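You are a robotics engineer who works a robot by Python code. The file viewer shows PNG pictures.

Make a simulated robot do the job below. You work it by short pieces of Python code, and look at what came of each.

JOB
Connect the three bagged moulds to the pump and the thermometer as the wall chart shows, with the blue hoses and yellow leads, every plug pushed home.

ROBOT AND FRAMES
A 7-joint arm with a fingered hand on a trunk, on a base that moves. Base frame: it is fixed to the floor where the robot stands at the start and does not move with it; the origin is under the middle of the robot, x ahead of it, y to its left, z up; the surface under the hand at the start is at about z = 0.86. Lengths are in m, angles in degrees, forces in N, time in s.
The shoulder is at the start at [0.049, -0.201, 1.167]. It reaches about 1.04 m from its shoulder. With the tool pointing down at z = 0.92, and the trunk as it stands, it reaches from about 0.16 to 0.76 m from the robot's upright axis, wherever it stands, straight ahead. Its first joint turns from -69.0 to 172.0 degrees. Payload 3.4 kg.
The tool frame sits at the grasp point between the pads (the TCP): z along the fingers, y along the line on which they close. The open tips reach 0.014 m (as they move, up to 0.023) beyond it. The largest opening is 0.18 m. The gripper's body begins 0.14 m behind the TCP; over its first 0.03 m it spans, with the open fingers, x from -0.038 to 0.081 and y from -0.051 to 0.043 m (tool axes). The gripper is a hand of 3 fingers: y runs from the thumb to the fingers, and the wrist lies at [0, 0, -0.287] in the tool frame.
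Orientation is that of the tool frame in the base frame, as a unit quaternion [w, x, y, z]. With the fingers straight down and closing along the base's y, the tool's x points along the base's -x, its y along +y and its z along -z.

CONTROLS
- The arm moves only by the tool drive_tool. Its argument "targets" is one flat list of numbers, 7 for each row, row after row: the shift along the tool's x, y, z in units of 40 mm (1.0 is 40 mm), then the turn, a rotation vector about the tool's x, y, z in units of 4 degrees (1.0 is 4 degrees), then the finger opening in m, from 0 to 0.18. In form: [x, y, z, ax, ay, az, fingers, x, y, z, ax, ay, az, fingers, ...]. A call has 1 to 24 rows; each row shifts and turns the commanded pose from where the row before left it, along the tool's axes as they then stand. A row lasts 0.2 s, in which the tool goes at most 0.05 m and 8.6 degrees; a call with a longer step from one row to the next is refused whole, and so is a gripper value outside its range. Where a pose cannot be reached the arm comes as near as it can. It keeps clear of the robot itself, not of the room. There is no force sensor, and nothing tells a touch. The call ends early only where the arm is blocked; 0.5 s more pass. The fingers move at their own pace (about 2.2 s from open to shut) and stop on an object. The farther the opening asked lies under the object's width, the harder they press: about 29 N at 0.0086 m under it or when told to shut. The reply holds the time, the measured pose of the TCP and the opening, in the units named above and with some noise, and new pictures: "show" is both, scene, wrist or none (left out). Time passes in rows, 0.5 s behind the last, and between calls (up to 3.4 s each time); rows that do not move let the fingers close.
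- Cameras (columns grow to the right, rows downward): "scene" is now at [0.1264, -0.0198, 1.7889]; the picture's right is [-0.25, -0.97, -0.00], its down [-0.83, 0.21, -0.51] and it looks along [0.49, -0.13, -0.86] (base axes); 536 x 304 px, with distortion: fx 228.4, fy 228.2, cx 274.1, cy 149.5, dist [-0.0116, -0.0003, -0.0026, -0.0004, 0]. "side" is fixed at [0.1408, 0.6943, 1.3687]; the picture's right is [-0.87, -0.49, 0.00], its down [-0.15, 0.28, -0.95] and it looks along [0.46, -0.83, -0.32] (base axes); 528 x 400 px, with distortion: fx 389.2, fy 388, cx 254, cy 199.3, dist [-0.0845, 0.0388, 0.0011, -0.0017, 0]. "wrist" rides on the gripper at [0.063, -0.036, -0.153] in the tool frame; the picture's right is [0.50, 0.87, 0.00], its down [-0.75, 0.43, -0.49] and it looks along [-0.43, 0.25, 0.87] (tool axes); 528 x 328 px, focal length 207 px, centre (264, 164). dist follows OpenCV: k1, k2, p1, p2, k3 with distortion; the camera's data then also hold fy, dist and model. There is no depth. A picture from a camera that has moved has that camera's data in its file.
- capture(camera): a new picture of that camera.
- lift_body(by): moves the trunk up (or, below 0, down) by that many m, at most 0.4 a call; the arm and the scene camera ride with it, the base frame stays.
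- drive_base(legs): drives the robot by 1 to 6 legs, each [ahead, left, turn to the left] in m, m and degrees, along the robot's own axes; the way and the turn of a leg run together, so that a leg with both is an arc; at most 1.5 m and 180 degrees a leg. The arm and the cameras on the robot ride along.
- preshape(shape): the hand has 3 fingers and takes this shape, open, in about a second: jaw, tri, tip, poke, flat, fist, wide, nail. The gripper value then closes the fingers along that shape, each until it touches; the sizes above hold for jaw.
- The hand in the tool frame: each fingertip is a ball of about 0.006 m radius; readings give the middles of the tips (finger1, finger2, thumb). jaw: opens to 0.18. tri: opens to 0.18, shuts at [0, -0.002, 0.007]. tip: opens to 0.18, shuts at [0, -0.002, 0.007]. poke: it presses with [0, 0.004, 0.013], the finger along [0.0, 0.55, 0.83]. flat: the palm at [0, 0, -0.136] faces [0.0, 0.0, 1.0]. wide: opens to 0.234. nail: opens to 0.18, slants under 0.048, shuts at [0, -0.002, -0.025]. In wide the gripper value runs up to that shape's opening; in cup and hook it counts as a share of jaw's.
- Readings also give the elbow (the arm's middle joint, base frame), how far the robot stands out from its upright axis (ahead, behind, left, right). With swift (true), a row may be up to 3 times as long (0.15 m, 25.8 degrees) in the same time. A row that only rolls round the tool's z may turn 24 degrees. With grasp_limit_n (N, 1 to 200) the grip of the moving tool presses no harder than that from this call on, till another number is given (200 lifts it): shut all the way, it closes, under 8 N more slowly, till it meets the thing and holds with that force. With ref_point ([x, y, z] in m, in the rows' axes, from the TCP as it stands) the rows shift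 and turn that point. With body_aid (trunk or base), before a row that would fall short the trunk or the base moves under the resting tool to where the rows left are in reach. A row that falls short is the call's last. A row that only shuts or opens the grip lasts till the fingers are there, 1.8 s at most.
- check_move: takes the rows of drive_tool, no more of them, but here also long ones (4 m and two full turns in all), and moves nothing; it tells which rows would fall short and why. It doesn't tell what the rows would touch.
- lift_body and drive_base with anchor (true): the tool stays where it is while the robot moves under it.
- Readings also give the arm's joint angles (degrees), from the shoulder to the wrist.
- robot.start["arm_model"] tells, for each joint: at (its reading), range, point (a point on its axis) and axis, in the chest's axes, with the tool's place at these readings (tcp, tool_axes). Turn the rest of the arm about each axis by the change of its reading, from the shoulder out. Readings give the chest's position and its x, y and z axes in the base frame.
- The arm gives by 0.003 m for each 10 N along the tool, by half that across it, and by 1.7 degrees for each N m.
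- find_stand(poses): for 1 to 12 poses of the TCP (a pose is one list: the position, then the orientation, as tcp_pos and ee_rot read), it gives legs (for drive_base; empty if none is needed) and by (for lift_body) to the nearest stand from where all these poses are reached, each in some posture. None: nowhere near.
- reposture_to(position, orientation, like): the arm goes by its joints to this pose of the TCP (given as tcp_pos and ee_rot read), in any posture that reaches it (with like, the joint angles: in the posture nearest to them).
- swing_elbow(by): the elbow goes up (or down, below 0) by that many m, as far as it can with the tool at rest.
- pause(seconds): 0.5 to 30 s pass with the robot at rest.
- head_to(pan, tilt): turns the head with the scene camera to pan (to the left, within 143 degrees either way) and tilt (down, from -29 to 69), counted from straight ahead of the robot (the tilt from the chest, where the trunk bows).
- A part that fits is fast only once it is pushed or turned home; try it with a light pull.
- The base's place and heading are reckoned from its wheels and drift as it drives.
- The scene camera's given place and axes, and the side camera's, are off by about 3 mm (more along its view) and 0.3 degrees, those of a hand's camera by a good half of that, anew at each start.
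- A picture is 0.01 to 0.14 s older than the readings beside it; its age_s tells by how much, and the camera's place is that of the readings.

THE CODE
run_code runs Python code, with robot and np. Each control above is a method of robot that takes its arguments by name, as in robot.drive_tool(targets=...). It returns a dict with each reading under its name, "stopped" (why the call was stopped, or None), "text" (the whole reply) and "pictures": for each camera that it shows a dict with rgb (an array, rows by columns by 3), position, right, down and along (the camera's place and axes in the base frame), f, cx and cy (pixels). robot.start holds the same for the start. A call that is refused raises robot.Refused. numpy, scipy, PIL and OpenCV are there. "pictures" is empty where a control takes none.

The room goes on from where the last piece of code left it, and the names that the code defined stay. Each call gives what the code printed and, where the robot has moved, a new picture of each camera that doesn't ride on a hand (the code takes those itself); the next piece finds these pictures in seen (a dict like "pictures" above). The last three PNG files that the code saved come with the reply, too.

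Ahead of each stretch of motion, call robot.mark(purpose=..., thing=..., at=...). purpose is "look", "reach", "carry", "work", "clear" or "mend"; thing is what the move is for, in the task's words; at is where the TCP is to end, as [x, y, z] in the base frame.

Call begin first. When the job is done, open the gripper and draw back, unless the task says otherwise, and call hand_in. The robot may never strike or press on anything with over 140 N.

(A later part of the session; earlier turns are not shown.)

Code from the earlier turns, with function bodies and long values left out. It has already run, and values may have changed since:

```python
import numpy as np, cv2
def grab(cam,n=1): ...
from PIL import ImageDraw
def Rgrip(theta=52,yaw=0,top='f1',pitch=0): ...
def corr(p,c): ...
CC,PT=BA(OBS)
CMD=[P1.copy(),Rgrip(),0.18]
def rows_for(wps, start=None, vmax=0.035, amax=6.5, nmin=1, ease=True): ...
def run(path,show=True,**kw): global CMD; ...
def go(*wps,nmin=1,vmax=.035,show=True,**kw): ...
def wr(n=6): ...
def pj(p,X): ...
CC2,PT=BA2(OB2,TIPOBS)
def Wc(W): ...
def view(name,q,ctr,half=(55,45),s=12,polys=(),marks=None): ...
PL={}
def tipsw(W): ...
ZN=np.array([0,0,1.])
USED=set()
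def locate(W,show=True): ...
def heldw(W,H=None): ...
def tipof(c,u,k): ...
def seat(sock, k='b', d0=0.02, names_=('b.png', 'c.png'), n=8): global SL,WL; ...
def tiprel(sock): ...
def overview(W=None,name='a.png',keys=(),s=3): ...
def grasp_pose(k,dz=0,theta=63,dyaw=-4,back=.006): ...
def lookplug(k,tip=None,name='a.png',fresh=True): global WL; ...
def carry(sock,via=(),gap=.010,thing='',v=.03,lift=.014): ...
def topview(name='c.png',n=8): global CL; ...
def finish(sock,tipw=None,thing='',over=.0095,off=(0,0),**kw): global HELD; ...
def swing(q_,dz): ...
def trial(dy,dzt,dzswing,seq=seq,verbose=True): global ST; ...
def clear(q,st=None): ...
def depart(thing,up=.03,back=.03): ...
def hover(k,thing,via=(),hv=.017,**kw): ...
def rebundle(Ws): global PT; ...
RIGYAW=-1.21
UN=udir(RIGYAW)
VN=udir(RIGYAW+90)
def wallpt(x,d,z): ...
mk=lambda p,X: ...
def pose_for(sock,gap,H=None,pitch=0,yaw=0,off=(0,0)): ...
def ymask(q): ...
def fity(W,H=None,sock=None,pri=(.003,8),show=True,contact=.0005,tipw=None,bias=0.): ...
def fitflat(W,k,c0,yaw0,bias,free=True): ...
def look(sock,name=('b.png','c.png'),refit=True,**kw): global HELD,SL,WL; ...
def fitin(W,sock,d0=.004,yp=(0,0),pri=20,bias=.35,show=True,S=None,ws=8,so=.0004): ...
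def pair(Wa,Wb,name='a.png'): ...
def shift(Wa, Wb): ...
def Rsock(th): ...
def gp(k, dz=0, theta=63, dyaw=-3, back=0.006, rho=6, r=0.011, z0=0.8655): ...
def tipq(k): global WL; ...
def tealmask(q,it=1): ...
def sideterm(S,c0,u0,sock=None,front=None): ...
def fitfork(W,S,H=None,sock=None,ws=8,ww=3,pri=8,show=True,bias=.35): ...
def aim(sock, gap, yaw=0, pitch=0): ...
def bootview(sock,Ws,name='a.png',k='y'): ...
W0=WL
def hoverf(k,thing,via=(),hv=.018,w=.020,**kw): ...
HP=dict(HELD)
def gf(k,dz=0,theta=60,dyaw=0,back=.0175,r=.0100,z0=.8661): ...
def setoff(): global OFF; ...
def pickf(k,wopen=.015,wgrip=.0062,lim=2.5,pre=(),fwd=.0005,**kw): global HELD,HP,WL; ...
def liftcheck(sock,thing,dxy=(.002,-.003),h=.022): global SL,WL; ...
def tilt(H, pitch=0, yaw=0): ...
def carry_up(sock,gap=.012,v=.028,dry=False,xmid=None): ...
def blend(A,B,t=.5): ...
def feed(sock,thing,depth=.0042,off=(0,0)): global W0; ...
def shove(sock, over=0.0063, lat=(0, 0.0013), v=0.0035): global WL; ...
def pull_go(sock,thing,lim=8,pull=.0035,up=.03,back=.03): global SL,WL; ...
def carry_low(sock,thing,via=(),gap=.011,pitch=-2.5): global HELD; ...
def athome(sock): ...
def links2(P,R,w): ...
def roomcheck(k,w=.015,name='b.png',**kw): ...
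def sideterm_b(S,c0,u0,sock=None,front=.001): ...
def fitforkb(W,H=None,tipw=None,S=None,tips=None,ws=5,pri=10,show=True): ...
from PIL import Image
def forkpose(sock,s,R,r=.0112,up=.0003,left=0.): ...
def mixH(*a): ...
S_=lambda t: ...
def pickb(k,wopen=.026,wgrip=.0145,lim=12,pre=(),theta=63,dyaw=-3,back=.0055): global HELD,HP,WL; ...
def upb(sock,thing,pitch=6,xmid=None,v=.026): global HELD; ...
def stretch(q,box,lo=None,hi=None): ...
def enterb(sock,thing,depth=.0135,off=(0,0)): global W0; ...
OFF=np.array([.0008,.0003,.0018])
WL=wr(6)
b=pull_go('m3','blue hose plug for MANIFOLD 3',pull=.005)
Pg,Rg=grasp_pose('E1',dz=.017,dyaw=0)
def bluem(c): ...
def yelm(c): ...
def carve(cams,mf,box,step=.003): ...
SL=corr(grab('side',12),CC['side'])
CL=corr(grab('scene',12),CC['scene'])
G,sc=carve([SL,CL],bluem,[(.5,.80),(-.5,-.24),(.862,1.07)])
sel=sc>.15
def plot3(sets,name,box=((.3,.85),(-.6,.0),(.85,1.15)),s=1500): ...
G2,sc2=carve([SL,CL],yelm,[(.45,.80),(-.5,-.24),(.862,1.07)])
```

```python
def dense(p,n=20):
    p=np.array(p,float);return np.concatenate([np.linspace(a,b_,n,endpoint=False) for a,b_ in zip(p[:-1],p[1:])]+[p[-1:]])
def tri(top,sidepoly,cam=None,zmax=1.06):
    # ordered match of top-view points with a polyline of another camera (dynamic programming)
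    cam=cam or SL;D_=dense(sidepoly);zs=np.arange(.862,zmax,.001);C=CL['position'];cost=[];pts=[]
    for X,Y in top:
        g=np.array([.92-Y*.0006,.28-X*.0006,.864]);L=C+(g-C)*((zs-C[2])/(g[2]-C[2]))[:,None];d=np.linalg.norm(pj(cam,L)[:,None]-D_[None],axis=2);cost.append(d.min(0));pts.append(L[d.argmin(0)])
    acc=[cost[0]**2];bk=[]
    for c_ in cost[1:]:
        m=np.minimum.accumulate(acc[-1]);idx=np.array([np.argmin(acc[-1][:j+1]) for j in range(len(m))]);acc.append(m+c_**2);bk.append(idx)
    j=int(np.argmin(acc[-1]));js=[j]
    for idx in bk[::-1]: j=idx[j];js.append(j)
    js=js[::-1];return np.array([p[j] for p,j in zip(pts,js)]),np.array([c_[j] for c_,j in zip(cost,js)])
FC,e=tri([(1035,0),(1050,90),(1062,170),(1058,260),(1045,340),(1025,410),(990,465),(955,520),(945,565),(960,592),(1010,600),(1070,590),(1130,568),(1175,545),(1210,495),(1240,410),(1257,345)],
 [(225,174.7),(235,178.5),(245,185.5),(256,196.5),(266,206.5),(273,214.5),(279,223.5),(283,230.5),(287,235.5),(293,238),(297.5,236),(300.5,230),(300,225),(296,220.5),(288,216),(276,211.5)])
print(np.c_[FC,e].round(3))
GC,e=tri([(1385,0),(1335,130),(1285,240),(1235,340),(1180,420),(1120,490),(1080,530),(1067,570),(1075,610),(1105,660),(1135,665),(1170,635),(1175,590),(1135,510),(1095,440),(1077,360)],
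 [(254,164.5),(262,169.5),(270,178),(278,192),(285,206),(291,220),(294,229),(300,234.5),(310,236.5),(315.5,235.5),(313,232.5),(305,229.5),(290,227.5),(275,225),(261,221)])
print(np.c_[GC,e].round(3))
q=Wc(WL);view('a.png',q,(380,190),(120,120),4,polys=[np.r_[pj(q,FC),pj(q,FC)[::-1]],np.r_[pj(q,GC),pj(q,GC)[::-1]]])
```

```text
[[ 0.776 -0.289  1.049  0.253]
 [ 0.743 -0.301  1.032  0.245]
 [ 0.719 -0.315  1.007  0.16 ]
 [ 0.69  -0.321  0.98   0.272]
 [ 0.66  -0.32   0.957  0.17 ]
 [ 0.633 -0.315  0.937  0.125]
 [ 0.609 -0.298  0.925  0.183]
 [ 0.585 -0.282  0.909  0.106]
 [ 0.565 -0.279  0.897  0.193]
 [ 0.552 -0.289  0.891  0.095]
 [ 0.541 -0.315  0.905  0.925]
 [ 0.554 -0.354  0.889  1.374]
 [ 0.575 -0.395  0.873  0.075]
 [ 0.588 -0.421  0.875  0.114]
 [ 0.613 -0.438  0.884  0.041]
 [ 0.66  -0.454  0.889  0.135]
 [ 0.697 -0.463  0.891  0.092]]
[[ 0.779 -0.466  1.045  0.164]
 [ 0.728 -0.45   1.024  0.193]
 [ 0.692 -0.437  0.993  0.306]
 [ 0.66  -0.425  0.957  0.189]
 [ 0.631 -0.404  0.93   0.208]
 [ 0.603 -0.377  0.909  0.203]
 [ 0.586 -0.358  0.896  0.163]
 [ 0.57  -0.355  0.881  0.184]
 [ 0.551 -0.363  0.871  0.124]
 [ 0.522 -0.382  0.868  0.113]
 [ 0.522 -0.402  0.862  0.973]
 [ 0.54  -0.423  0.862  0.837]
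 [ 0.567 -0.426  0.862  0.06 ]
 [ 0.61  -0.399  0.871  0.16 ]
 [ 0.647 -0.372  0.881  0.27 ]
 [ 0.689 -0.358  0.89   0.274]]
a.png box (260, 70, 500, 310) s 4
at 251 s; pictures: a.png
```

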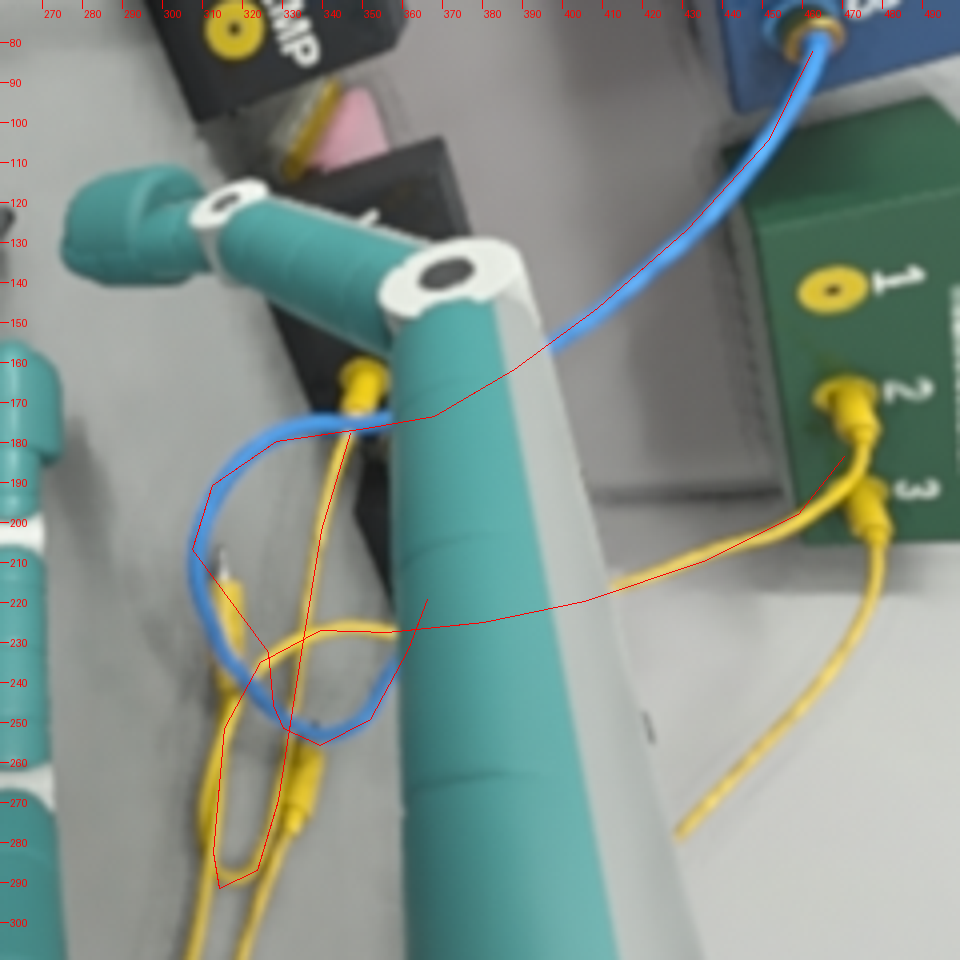

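```python
FC[10]=[.548,-.32,.882];FC[11]=[.556,-.354,.878]
lookplug('E0',fresh=False,name='t.png')
for dy in (5,0,-3):
    print(dy);roomcheck('E1',w=.026,theta=63,dyaw=dy,back=.0055,r=.0151,z0=.8685,name='b.png' if dy==0 else 'c.png')
```

```text
E0 (array([ 0.5358, -0.1592,  0.8671]), np.float64(7.722223442701101)) moved mm [0.8 0.8 0. ]
t.png box (166, 60, 276, 144) s 11
5
thumb least room 1.5 mm at link point 11 [ 0.475 -0.169  0.875]
f2 least room 22.2 mm at link point 3 [ 0.528 -0.229  0.867]
c.png box (100, 80, 360, 300) s 5
0
thumb least room 3.8 mm at link point 11 [ 0.478 -0.163  0.875]
f2 least room 20.0 mm at link point 3 [ 0.525 -0.229  0.867]
b.png box (100, 80, 360, 300) s 5
-3
thumb least room 4.2 mm at link point 5 [ 0.509 -0.174  0.87 ]
f2 least room 18.7 mm at link point 4 [ 0.52  -0.232  0.867]
c.png box (100, 80, 360, 300) s 5
at 251 s; pictures: t.png, b.png, c.png
```

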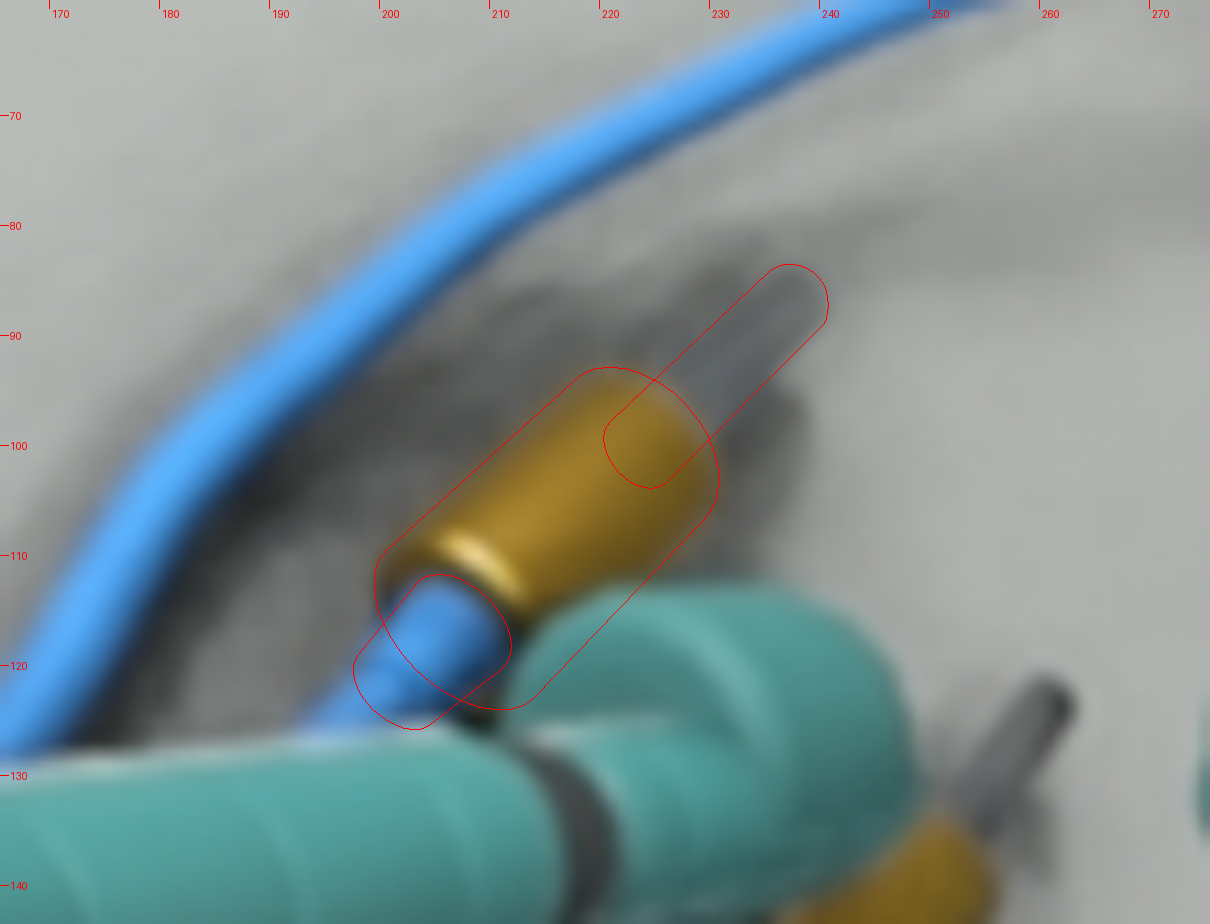

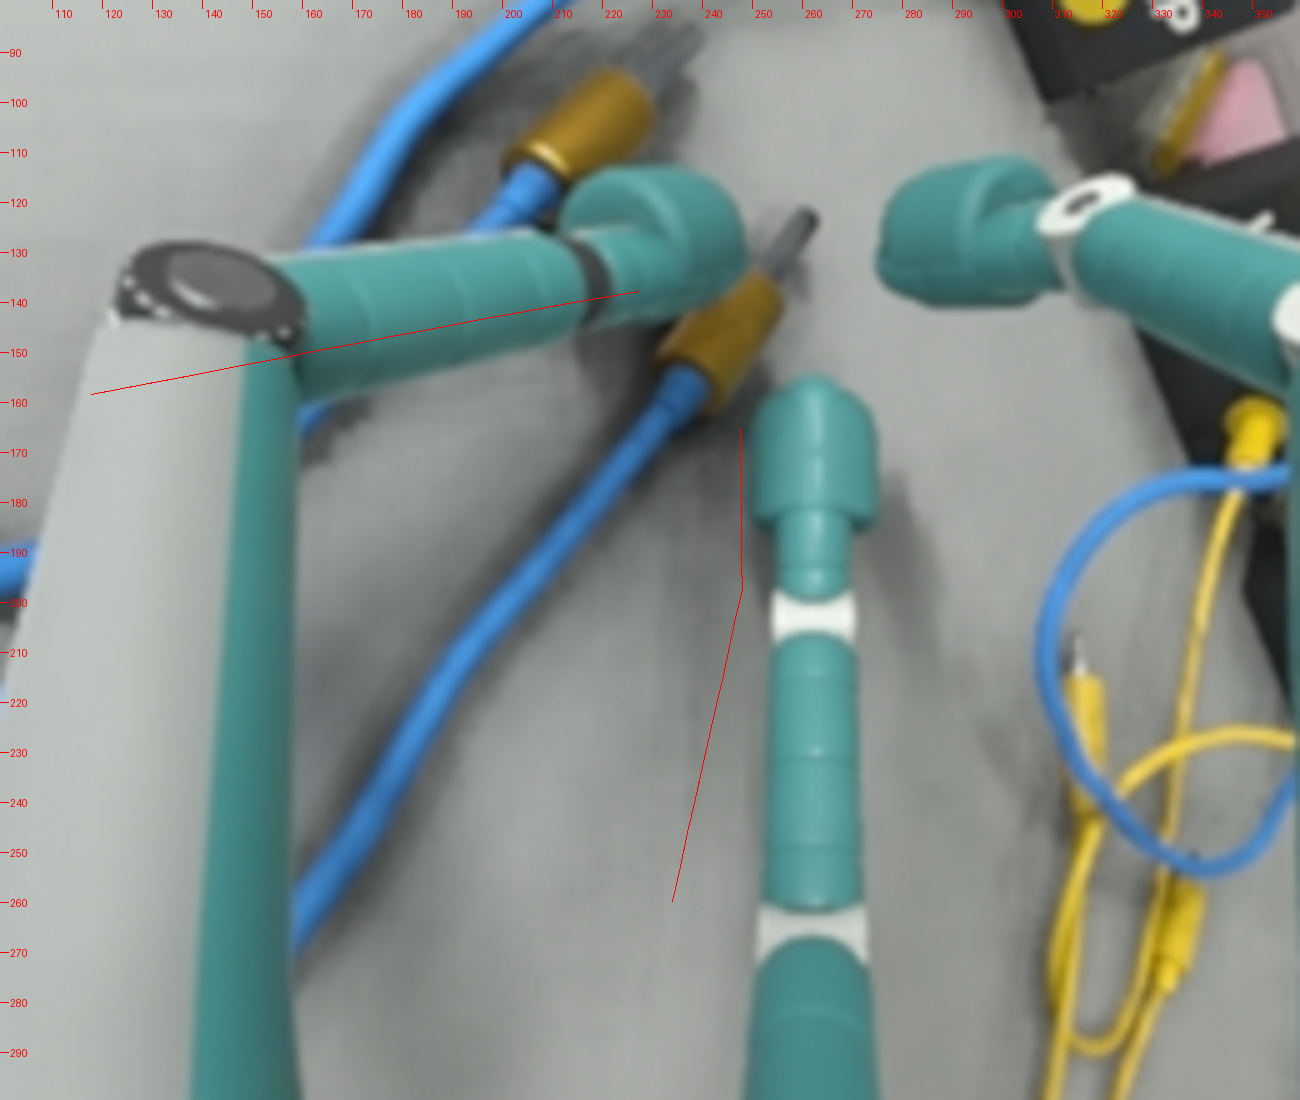

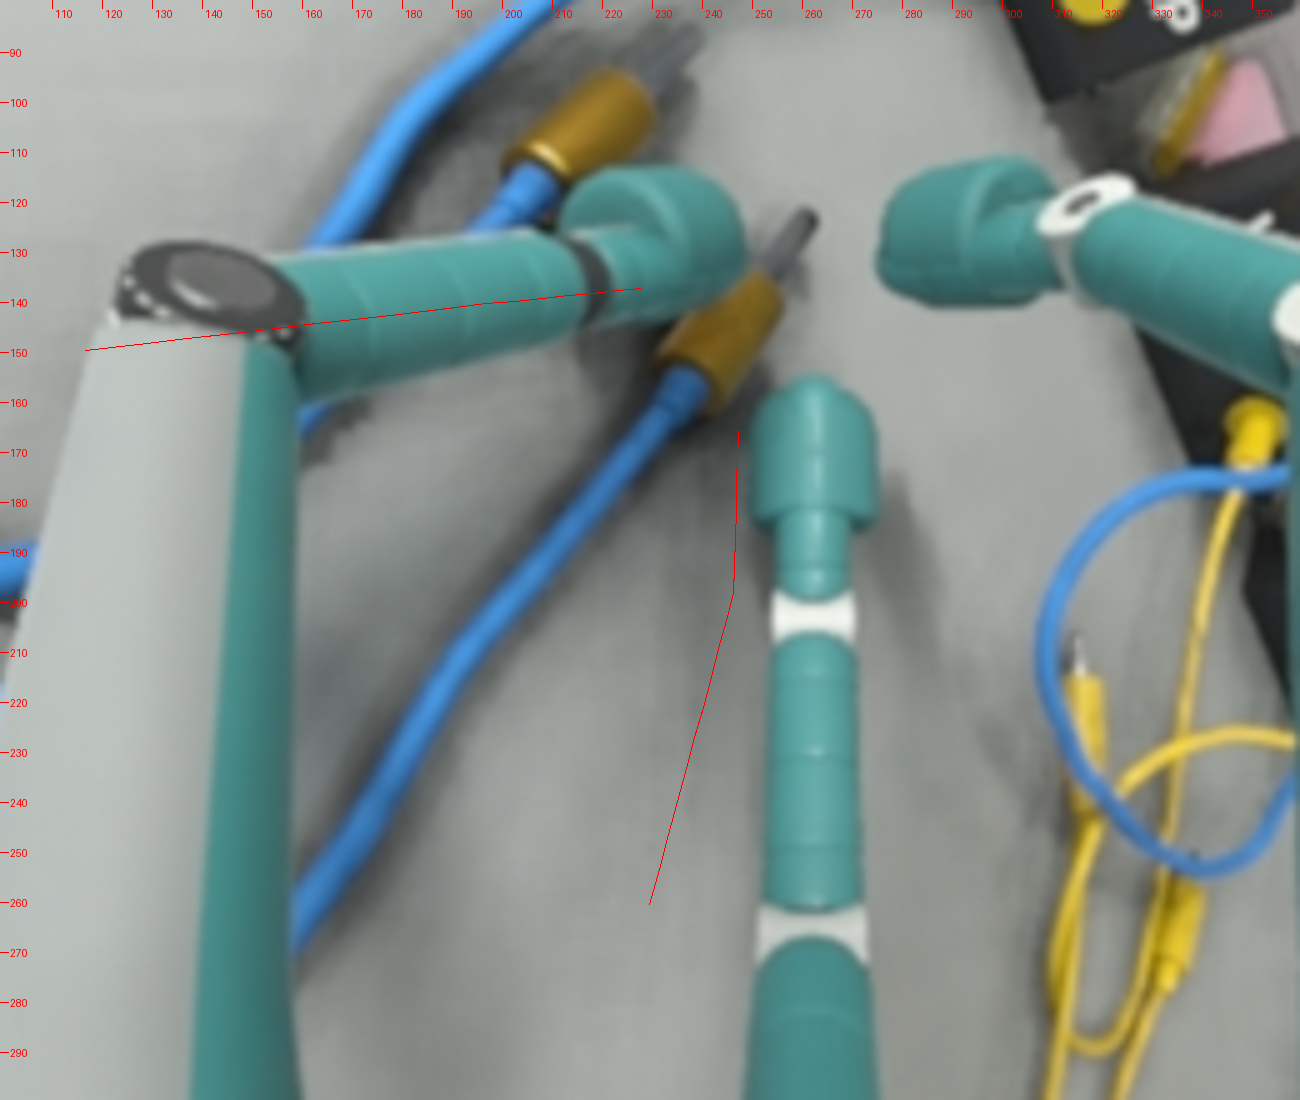

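```python
print(pickb('E1',dyaw=-2))
```

```text
t 252.2 stop None tcp [0.5321, -0.2041, 0.8794] err mm [ 0.1 -1.1  3.6] deg [0.1 0.1 0.1] w 0.0249 
   q [-18.7, 20.1, -20.5, 113.2, -26.1, -32.4, 102.5] elb [-0.0713, -0.3206, 1.0135] tips [[0.0152, 0.0094, 0.0072], [-0.0154, 0.0104, 0.0071], [0.0004, -0.0194, 0.0067]]
t 253.3 stop None tcp [0.5323, -0.2019, 0.8762] err mm [0.3 1.1 1.4] deg [ 0.   0.2 -0.1] w 0.0157 
   q [-18.6, 20.0, -20.5, 112.8, -26.1, -32.2, 102.5] elb [-0.0707, -0.32, 1.0113] tips [[0.0077, 0.0046, 0.006], [-0.0109, 0.0077, 0.0063], [-0.0003, -0.0124, 0.0073]]
E1 (array([ 0.5412, -0.2029,  0.8671]), np.float64(6.169430017047916)) moved mm [ 0.7 -2.1  0. ]
a.png box (209, 95, 319, 179) s 11
rings {'m2': (-0.1, 0.1, 1.01), 't1': (0.0, -0.0, 1.02), 'b1t': (0.1, -0.1, 1.03)}
fit-cmd mm [0.5 0.3 1.2] deg [ 0.01  0.14 -0.06]
along [ 0.9 -5.8 -4.7] left [  0.8 -11.   11.7] z [881.3 868.2 866.9]
a.png box (225, 100, 305, 170) s 12
held c [-4.  -1.2 11.6] [0.408 0.206 0.89 ]
True
at 253 s; pictures: scene, side, a.png
```

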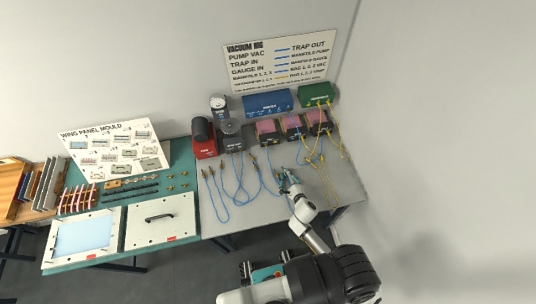

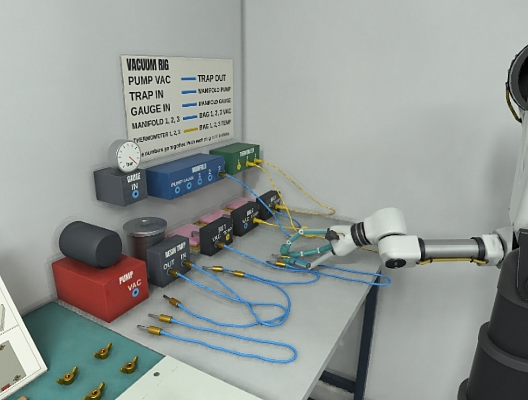

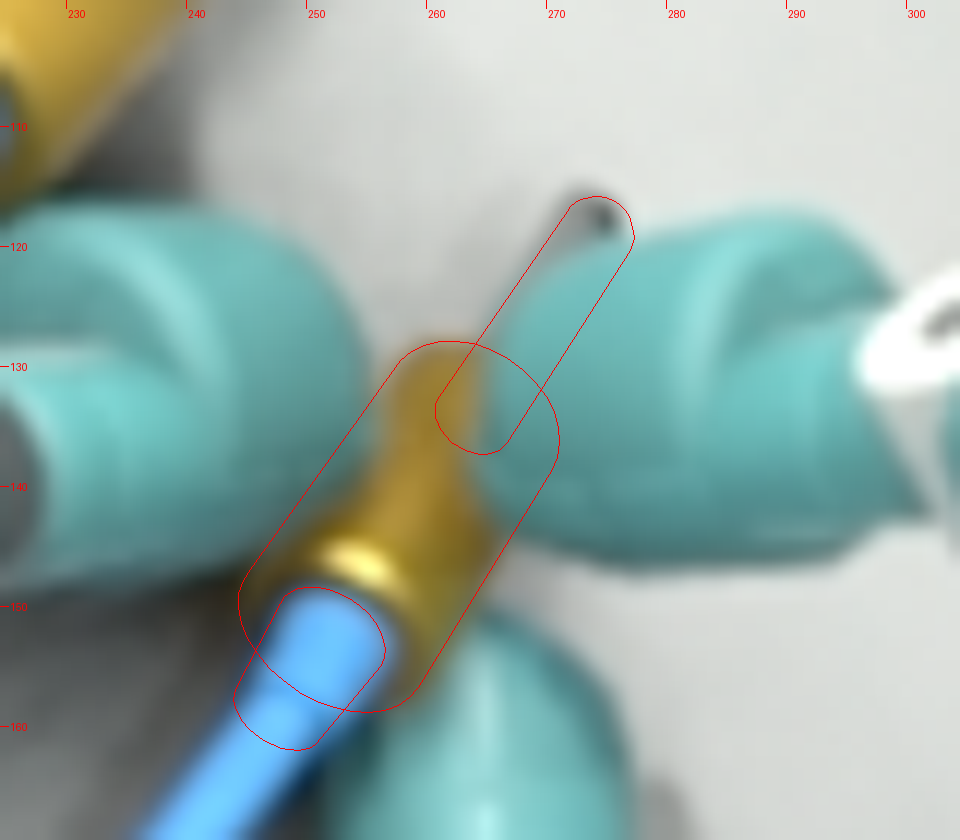

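```python
HELD=tilt(HP,pitch=2.5);HELD['c']=HP['c']-HP['u']*.0015
Pp,Rp=pose_for('b2v',.010);w=CMD[2];print(Pp)
via=[(np.array([.595,-.205,.899]),Rp,w,.026),(np.array([.640,-.222,.901]),Rp,w,.024),(np.array([.652,-.26,.901]),Rp,w,.018)]
print(carry('b2v',via=via,thing='blue hose plug for BAG 2 VAC',v=.018))
```

```text
[ 0.6691 -0.3006  0.8997]
t 257.5 stop None tcp [0.6699, -0.3011, 0.9007] err mm [0.8 0.1 1. ] deg [ 0.1 -0.2  0.1] w 0.014 
   q [2.1, 25.0, -19.3, 100.1, -9.8, -40.0, 99.6] elb [0.0621, -0.3561, 1.018] tips [[0.0112, 0.0059, 0.0082], [-0.0129, 0.0074, 0.0078], [-0.0003, -0.0124, 0.0073]]
rings {'t1': (0.1, 0.1, 1.0)}
fit-cmd mm [ 0.5 -0.4  1.5] deg [ 0.02 -0.18  0.06]
held dx mm [1.1 0.2 0.5] yaw,pitch [1.1 1.7] tipdist [15.5 11.9 11.6] tool c [-3.7 -1.1 11. ] u [0.472 0.221 0.853]
tip-socket mm: along -8.3 left 0.1 up 3.5 | yaw 1.2 pitch 1.9
b.png box (228, 98, 308, 168) s 14
c.png box (227, 207, 283, 243) s 20
a.png box (257, 106, 293, 136) s 26
True
at 258 s; pictures: scene, side, b.png, c.png, a.png
```

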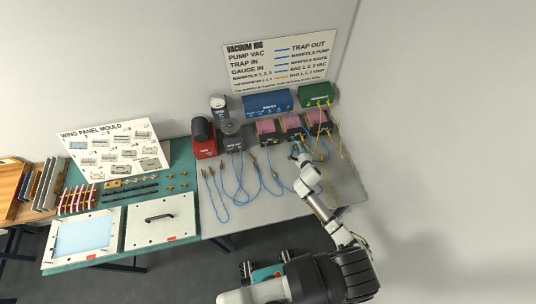

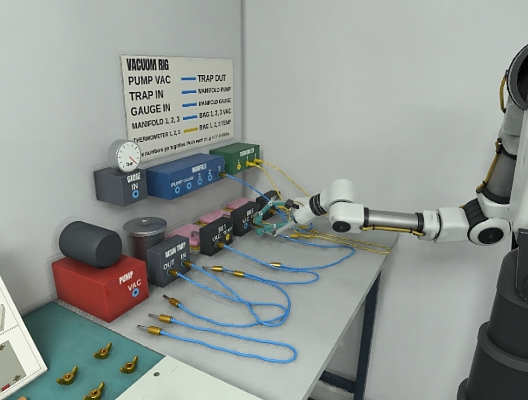

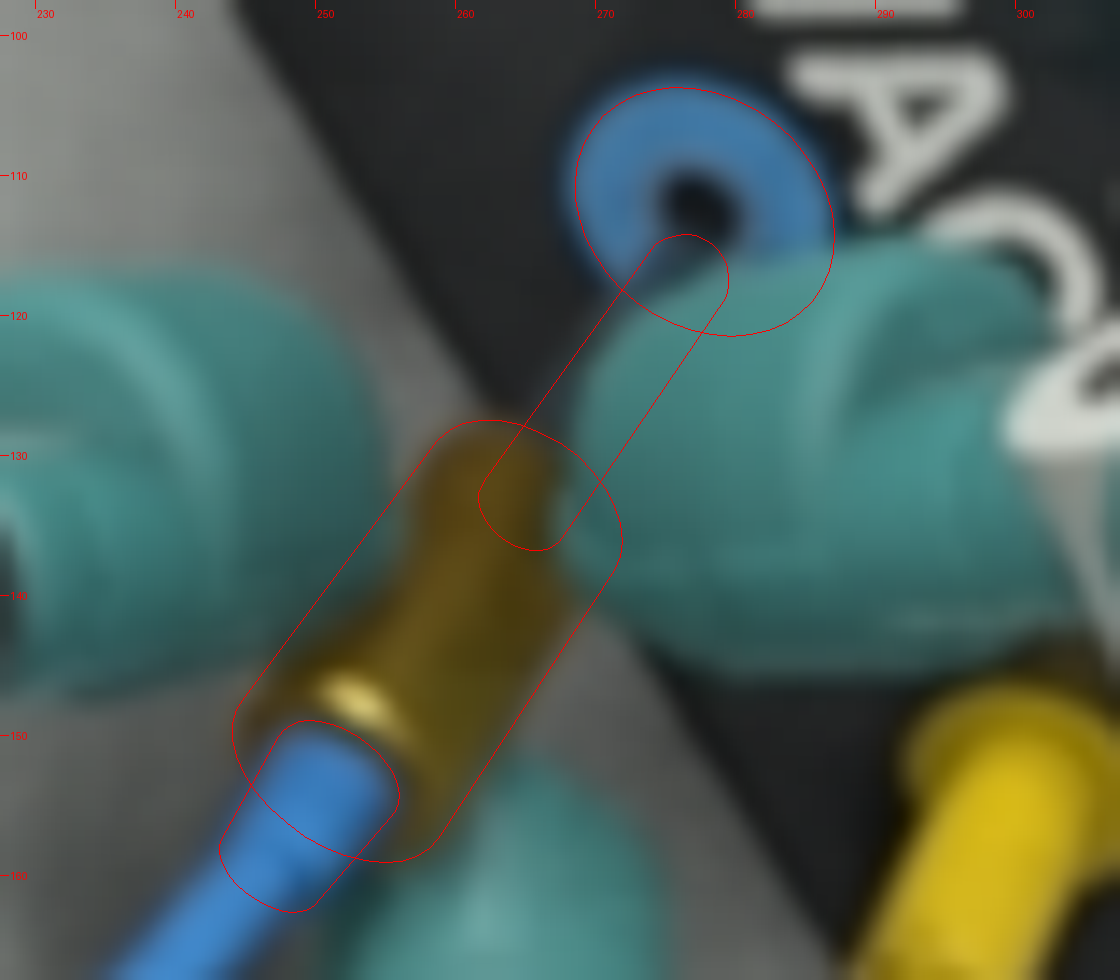

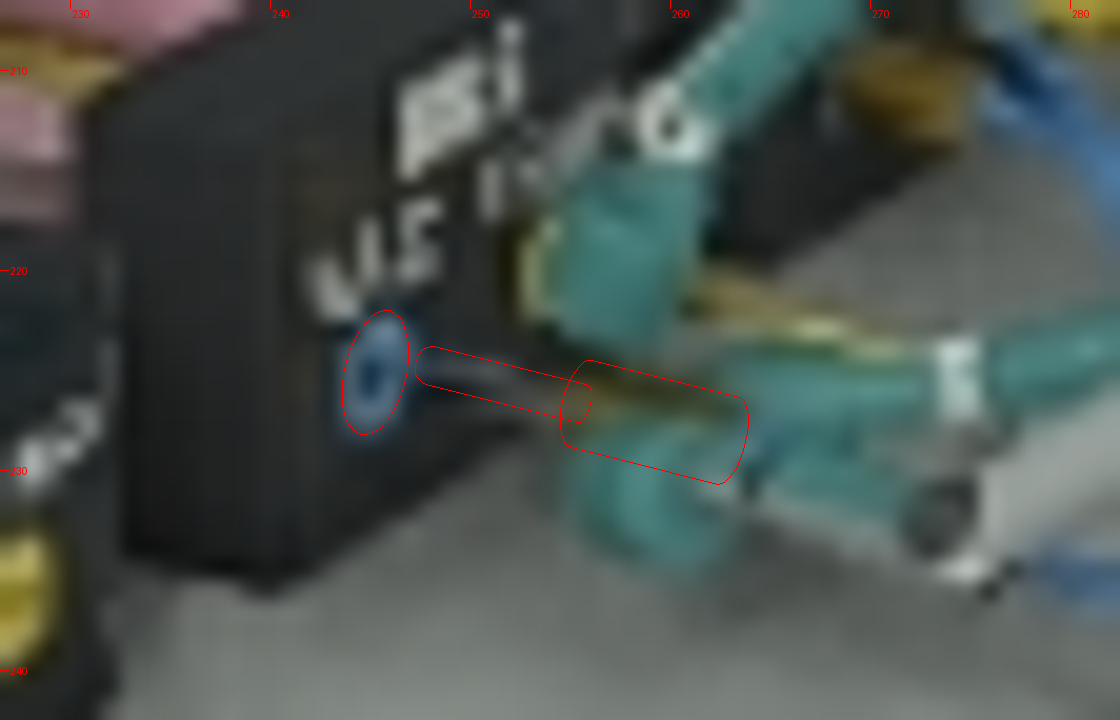

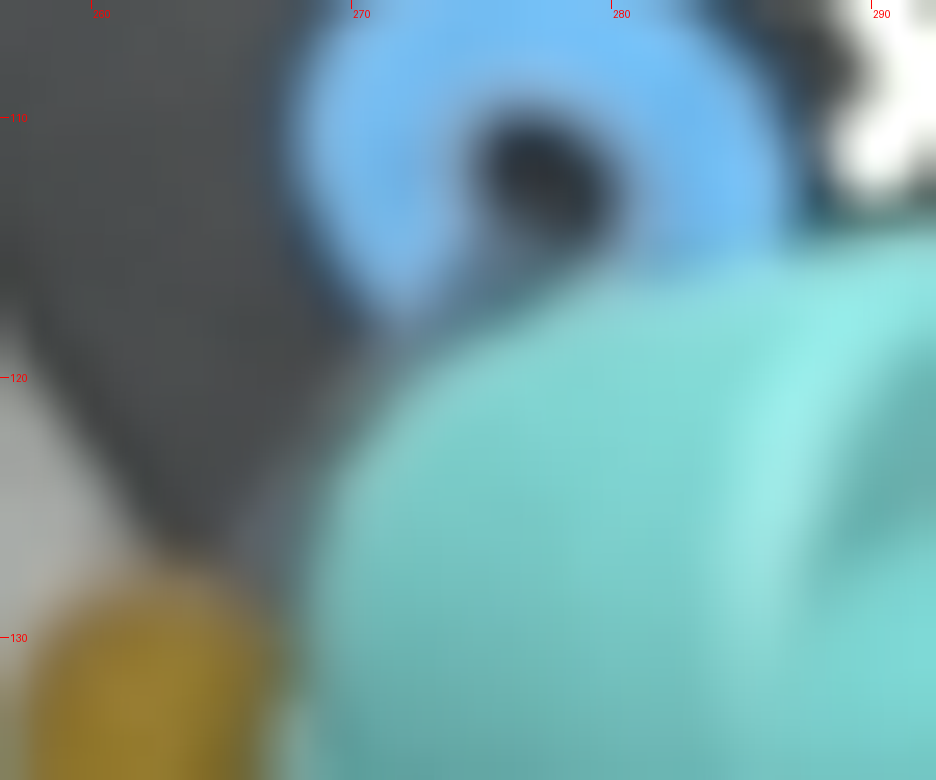

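```python
def enterb(sock,thing,depth=.0115,off=(0,0),gap=.0045):
    global W0
    Pa,Ra=aim(sock,gap);Pa=Pa+VN*off[0]+ZN*off[1];Pb=Pa+UN*(depth+gap);W0=WL
    robot.mark(purpose='work',thing=thing,at=(Pa+UN*.015).tolist())
    go((Pa,Ra,CMD[2],.004),(Pb,Ra,CMD[2],.004));USED.add(sock);look(sock,pri=(.004,2.5));tiprel(sock)
    cw,uw=heldw(WL);d=tipof(cw,uw,'b')-PT[sock];return d@UN if (d@UN>.0075 and np.hypot(d@VN,d[2])<.003) else None
def tofork(sock,d,up=-.0006):
    global OFF
    e=WL['fit'][0]-WL['cmd'][0];OFF=np.array([.0007,np.clip(e[1],-.001,.001),np.clip(e[2],.0005,.002)]);R=Rgrip(60,RIGYAW)
    Pf=forkpose(sock,-(.0297-d)-.026-.0072,R,up=up);P1=CMD[0]-UN*.001;R1=CMD[1]
    run([(P1,R1,.024)]+rows_for([(Pf,R,.024,.008)],start=[P1,R1,.024]),grasp_limit_n=3)
    o=seat(sock,d0=d);tiprel(sock);return o[0]
def forkshove(sock,d,over=.0055,left=0.):
    global WL
    t=(tipsw(WL)[1:]-PT[sock]).mean(0);da=np.clip((-(.0297-d)-.026-.0072-.0018)-t@UN,-.004,.004);dl=np.clip(left-t@VN,-.002,.002)*.8;dz=np.clip(-.0042-t[2],-.002,.002)*.8
    Pf=CMD[0]+UN*da+VN*dl+ZN*dz;R=CMD[1];print('trim',np.round([da*1e3,dl*1e3,dz*1e3],1))
    run([(Pf,R,.0072)]*3,grasp_limit_n=3,show=False);WL=wr(6);locate(WL);tiprel(sock);t=tipsw(WL)-PT[sock]
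    if abs(t[1:,2].mean())<.0025 and abs((t[1]-t[2])@VN)>.0135: shove(sock,over=over,lat=(0,.0002),v=.004);return athome(sock)
    bootview(sock,[WL],k='b');return False
d=enterb('b2v','blue hose plug for BAG 2 VAC',off=(.0002,-.0002));print(d)
```

```text
t 259.4 stop None tcp [0.6899, -0.3001, 0.8985] err mm [0.7 0.4 0.8] deg [ 0.2 -0.   0.1] w 0.0142 
   q [6.2, 24.0, -20.5, 97.3, -7.9, -43.2, 98.7] elb [0.0896, -0.3477, 1.0182] tips [[0.0112, 0.0059, 0.0082], [-0.0129, 0.0074, 0.0078], [-0.0003, -0.0124, 0.0073]]
rings {'t1': (0.0, 0.0, 1.0)}
fit-cmd mm [-0.  -0.2  1.1] deg [ 0.08 -0.02  0.11]
held dx mm [-0.8  0.   0.3] yaw,pitch [0.1 3.2] tipdist [14.8 11.9 11.6] tool c [-3.8 -1.2 10.2] u [0.514 0.243 0.823]
tip-socket mm: along 10.0 left 0.6 up 1.9 | yaw 0.2 pitch 3.0
b.png box (228, 98, 308, 168) s 14
c.png box (227, 207, 283, 243) s 20
tips (along,left,up) mm
 [[-25.6   1.5  14.8]
 [-37.1 -11.4  -2.1]
 [-35.9  12.   -1. ]]
0.010029535729444719
at 259 s; pictures: scene, side, b.png, c.png
```

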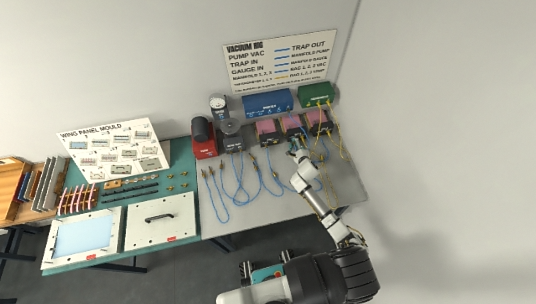

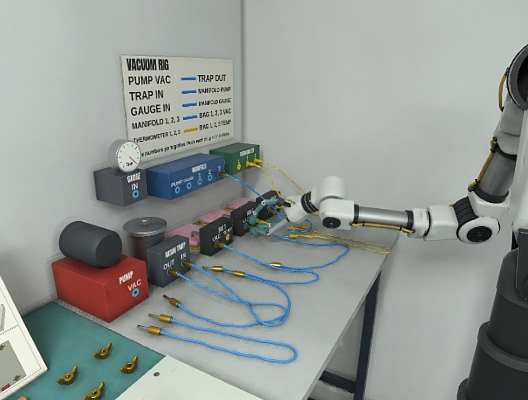

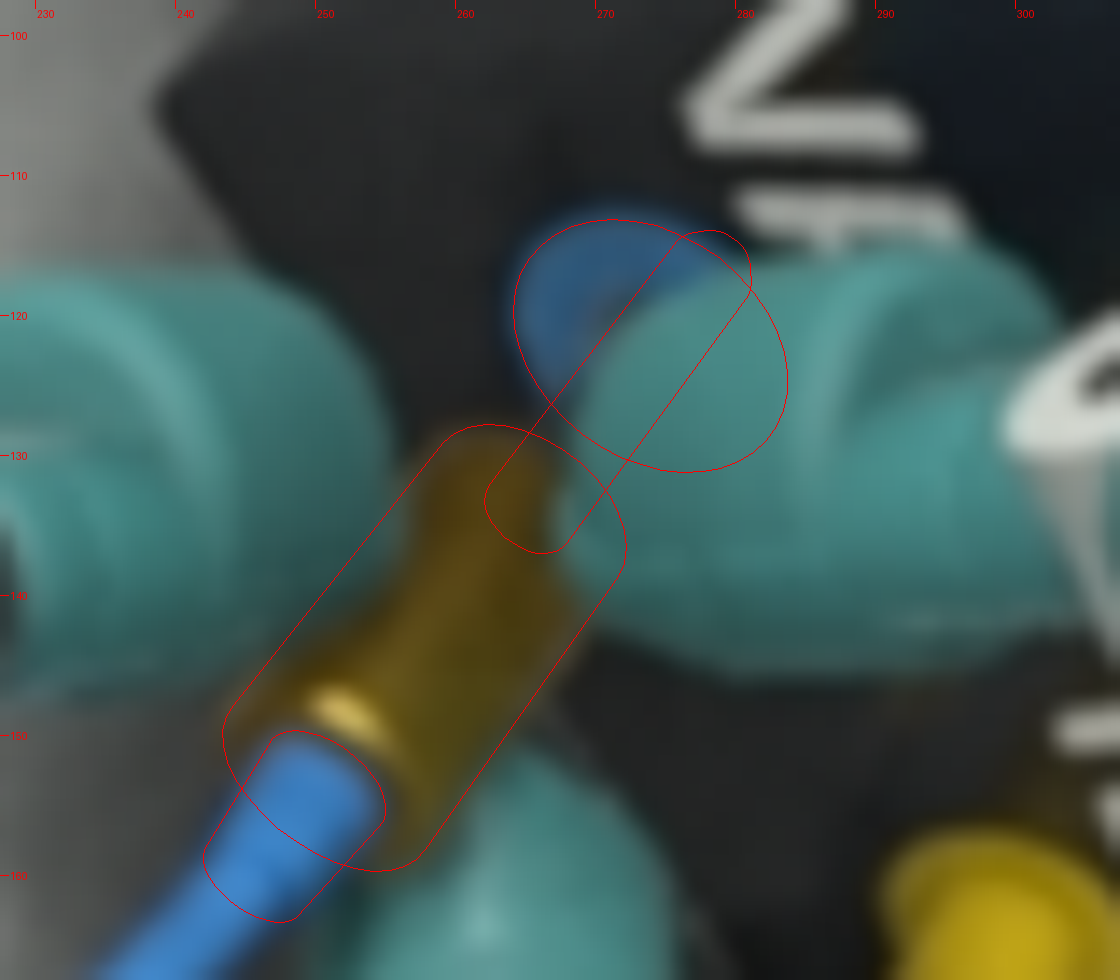

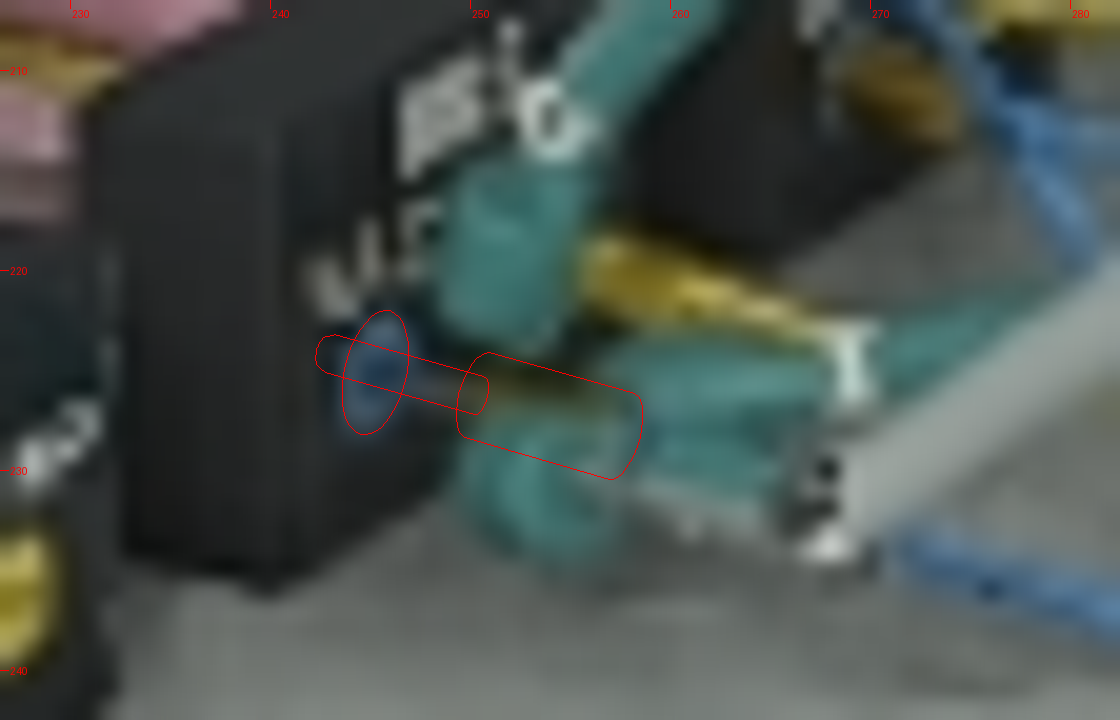

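```python
d2=tofork('b2v',.0105)
if .007<d2<.014: print('home',forkshove('b2v',d2+.0005))
```

```text
t 260.8 stop None tcp [0.6716, -0.3027, 0.8996] err mm [-0.4 -1.   2.5] deg [ 0.1 -0.  -0.1] w 0.0243 
   q [3.0, 26.8, -20.4, 99.7, -7.4, -39.4, 99.3] elb [0.0676, -0.3637, 1.025] tips [[0.0161, 0.0089, 0.0066], [-0.0162, 0.0087, 0.0065], [-0.0001, -0.0183, 0.0067]]
rings {'t1': (-0.1, 0.0, 1.01)}
fit-cmd mm [ 0.2 -0.2  2.2] deg [ 0.15 -0.03 -0.02]
depth mm wrist 9.2 side 10.0 | tips along [-41.2 -55.3 -54.9]
b.png box (220, 94, 310, 170) s 12
c.png box (227, 207, 283, 243) s 18
tips (along,left,up) mm
 [[-41.2   0.2  21.5]
 [-55.3 -15.7  -2.8]
 [-54.9  15.8  -2.5]]
trim [ 0.2 -0.  -1.2]
rings {'t1': (0.1, -0.0, 1.0)}
fit-cmd mm [0.3 0.2 1.2] deg [ 0.15 -0.09 -0.05]
tips (along,left,up) mm
 [[-46.5  -0.2  11. ]
 [-51.7  -8.3  -0.6]
 [-51.7   8.1  -1.3]]
t 264.4 stop None tcp [0.6956, -0.302, 0.8973] err mm [-6.3  0.3  0.7] deg [ 0.3  0.3 -0. ] w 0.0083 
   q [7.0, 25.8, -21.4, 95.4, -5.6, -39.1, 98.0] elb [0.0927, -0.3576, 1.0244] tips [[0.006, 0.0041, 0.0065], [-0.0081, 0.0046, 0.0078], [-0.0002, -0.0092, 0.0075]]
rings {'t1': (0.0, 0.0, 1.0)}
fit-cmd mm [-5.9  0.9  2.1] deg [ 0.27  0.18 -0.02]
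tips (along,left,up) mm
 [[-23.1   0.4  11.2]
 [-28.   -7.1   0.2]
 [-28.3   8.8   0.4]]
advance 29.7, arm gives 5.9
t.png box (233, 118, 283, 168) s 14
home True
at 264 s; pictures: scene, side, c.png, t.png, a.png
```

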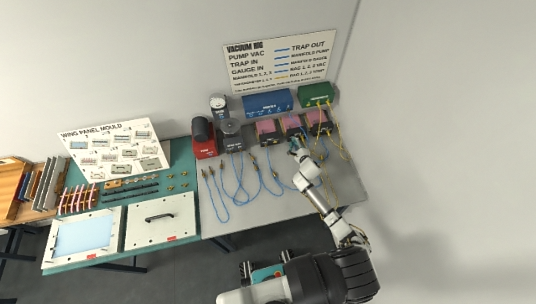

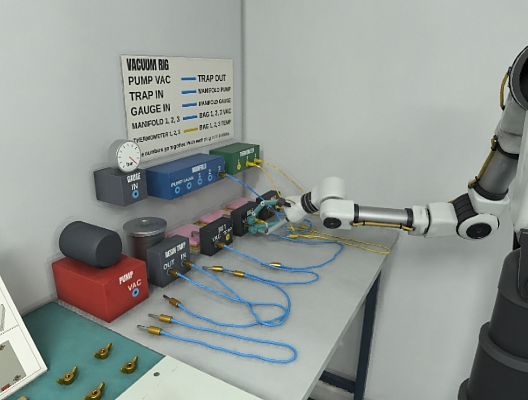

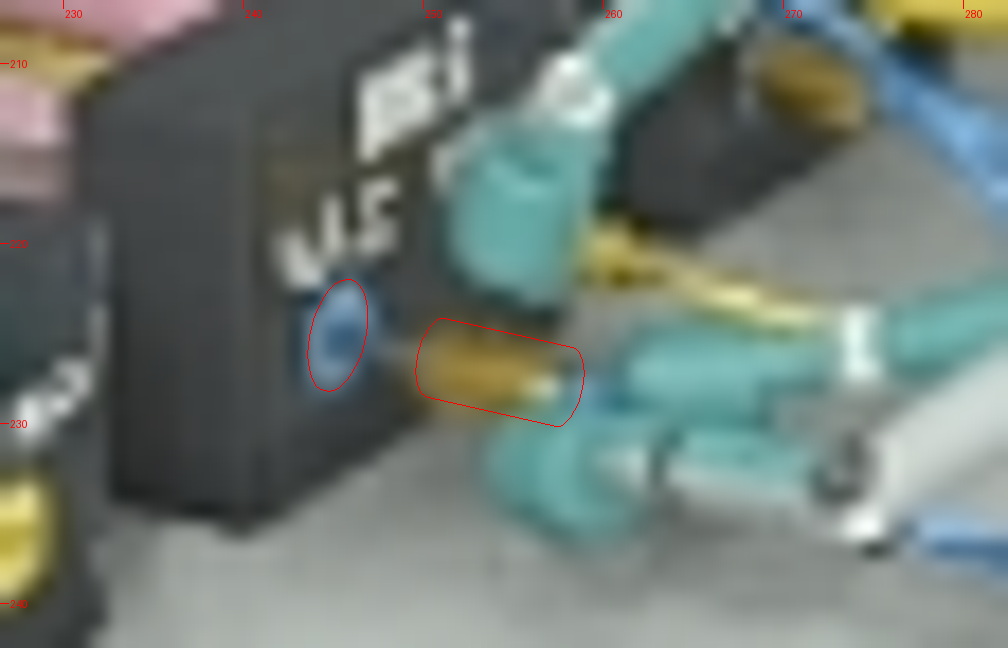

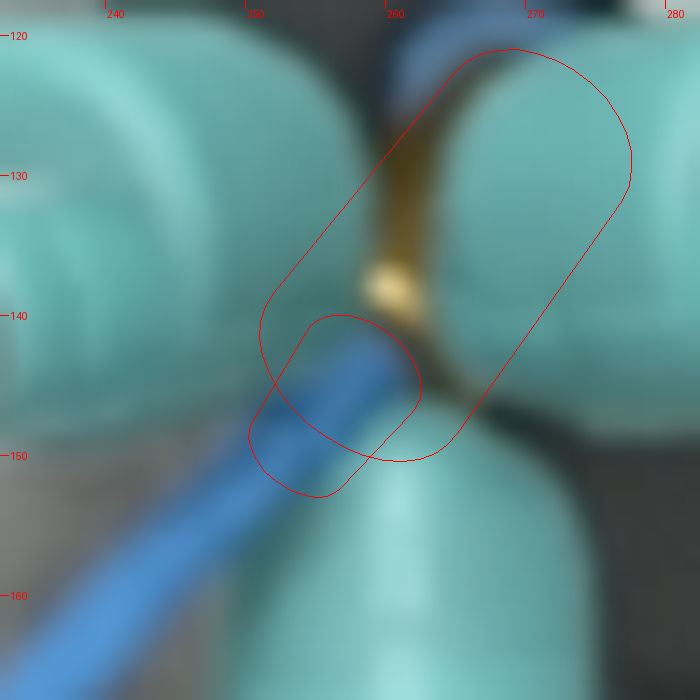

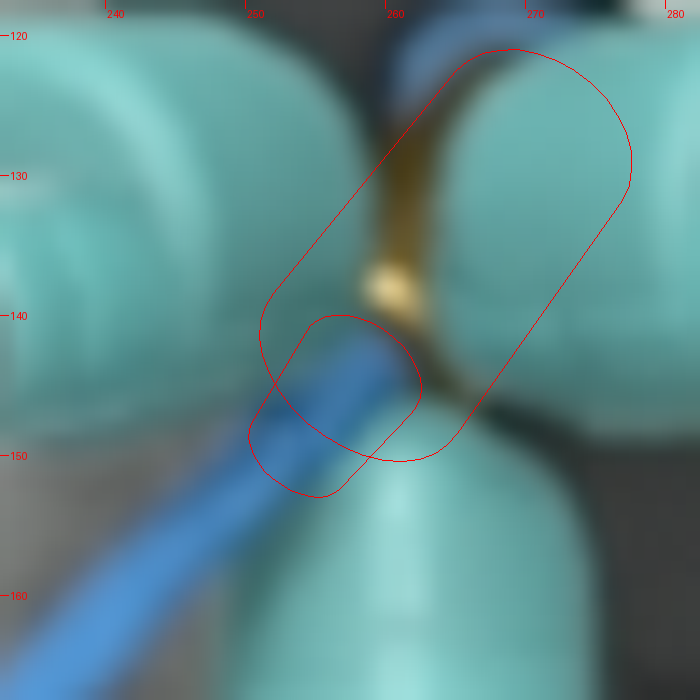

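```python
b=pull_go('b2v','blue hose plug for BAG 2 VAC',lim=6,pull=.0045)
topview('c.png');overview(name='b.png')
```

```text
pull: hand moved -2.2, arm gives 2.3
rings {'t1': (-0.0, -0.0, 1.0)}
fit-cmd mm [0.5 0.3 1.2] deg [ 0.26 -0.08 -0.05]
depth mm wrist 30.2 side 27.2 | tips along [-21.4 -34.7 -34.9]
b.png box (222, 94, 312, 170) s 12
c.png box (227, 207, 283, 243) s 18
t.png box (234, 116, 284, 166) s 14
t.png box (236, 114, 286, 164) s 14
b.png box (0, 0, 528, 328) s 3
at 267 s; pictures: scene, side, a.png, c.png, b.png
```

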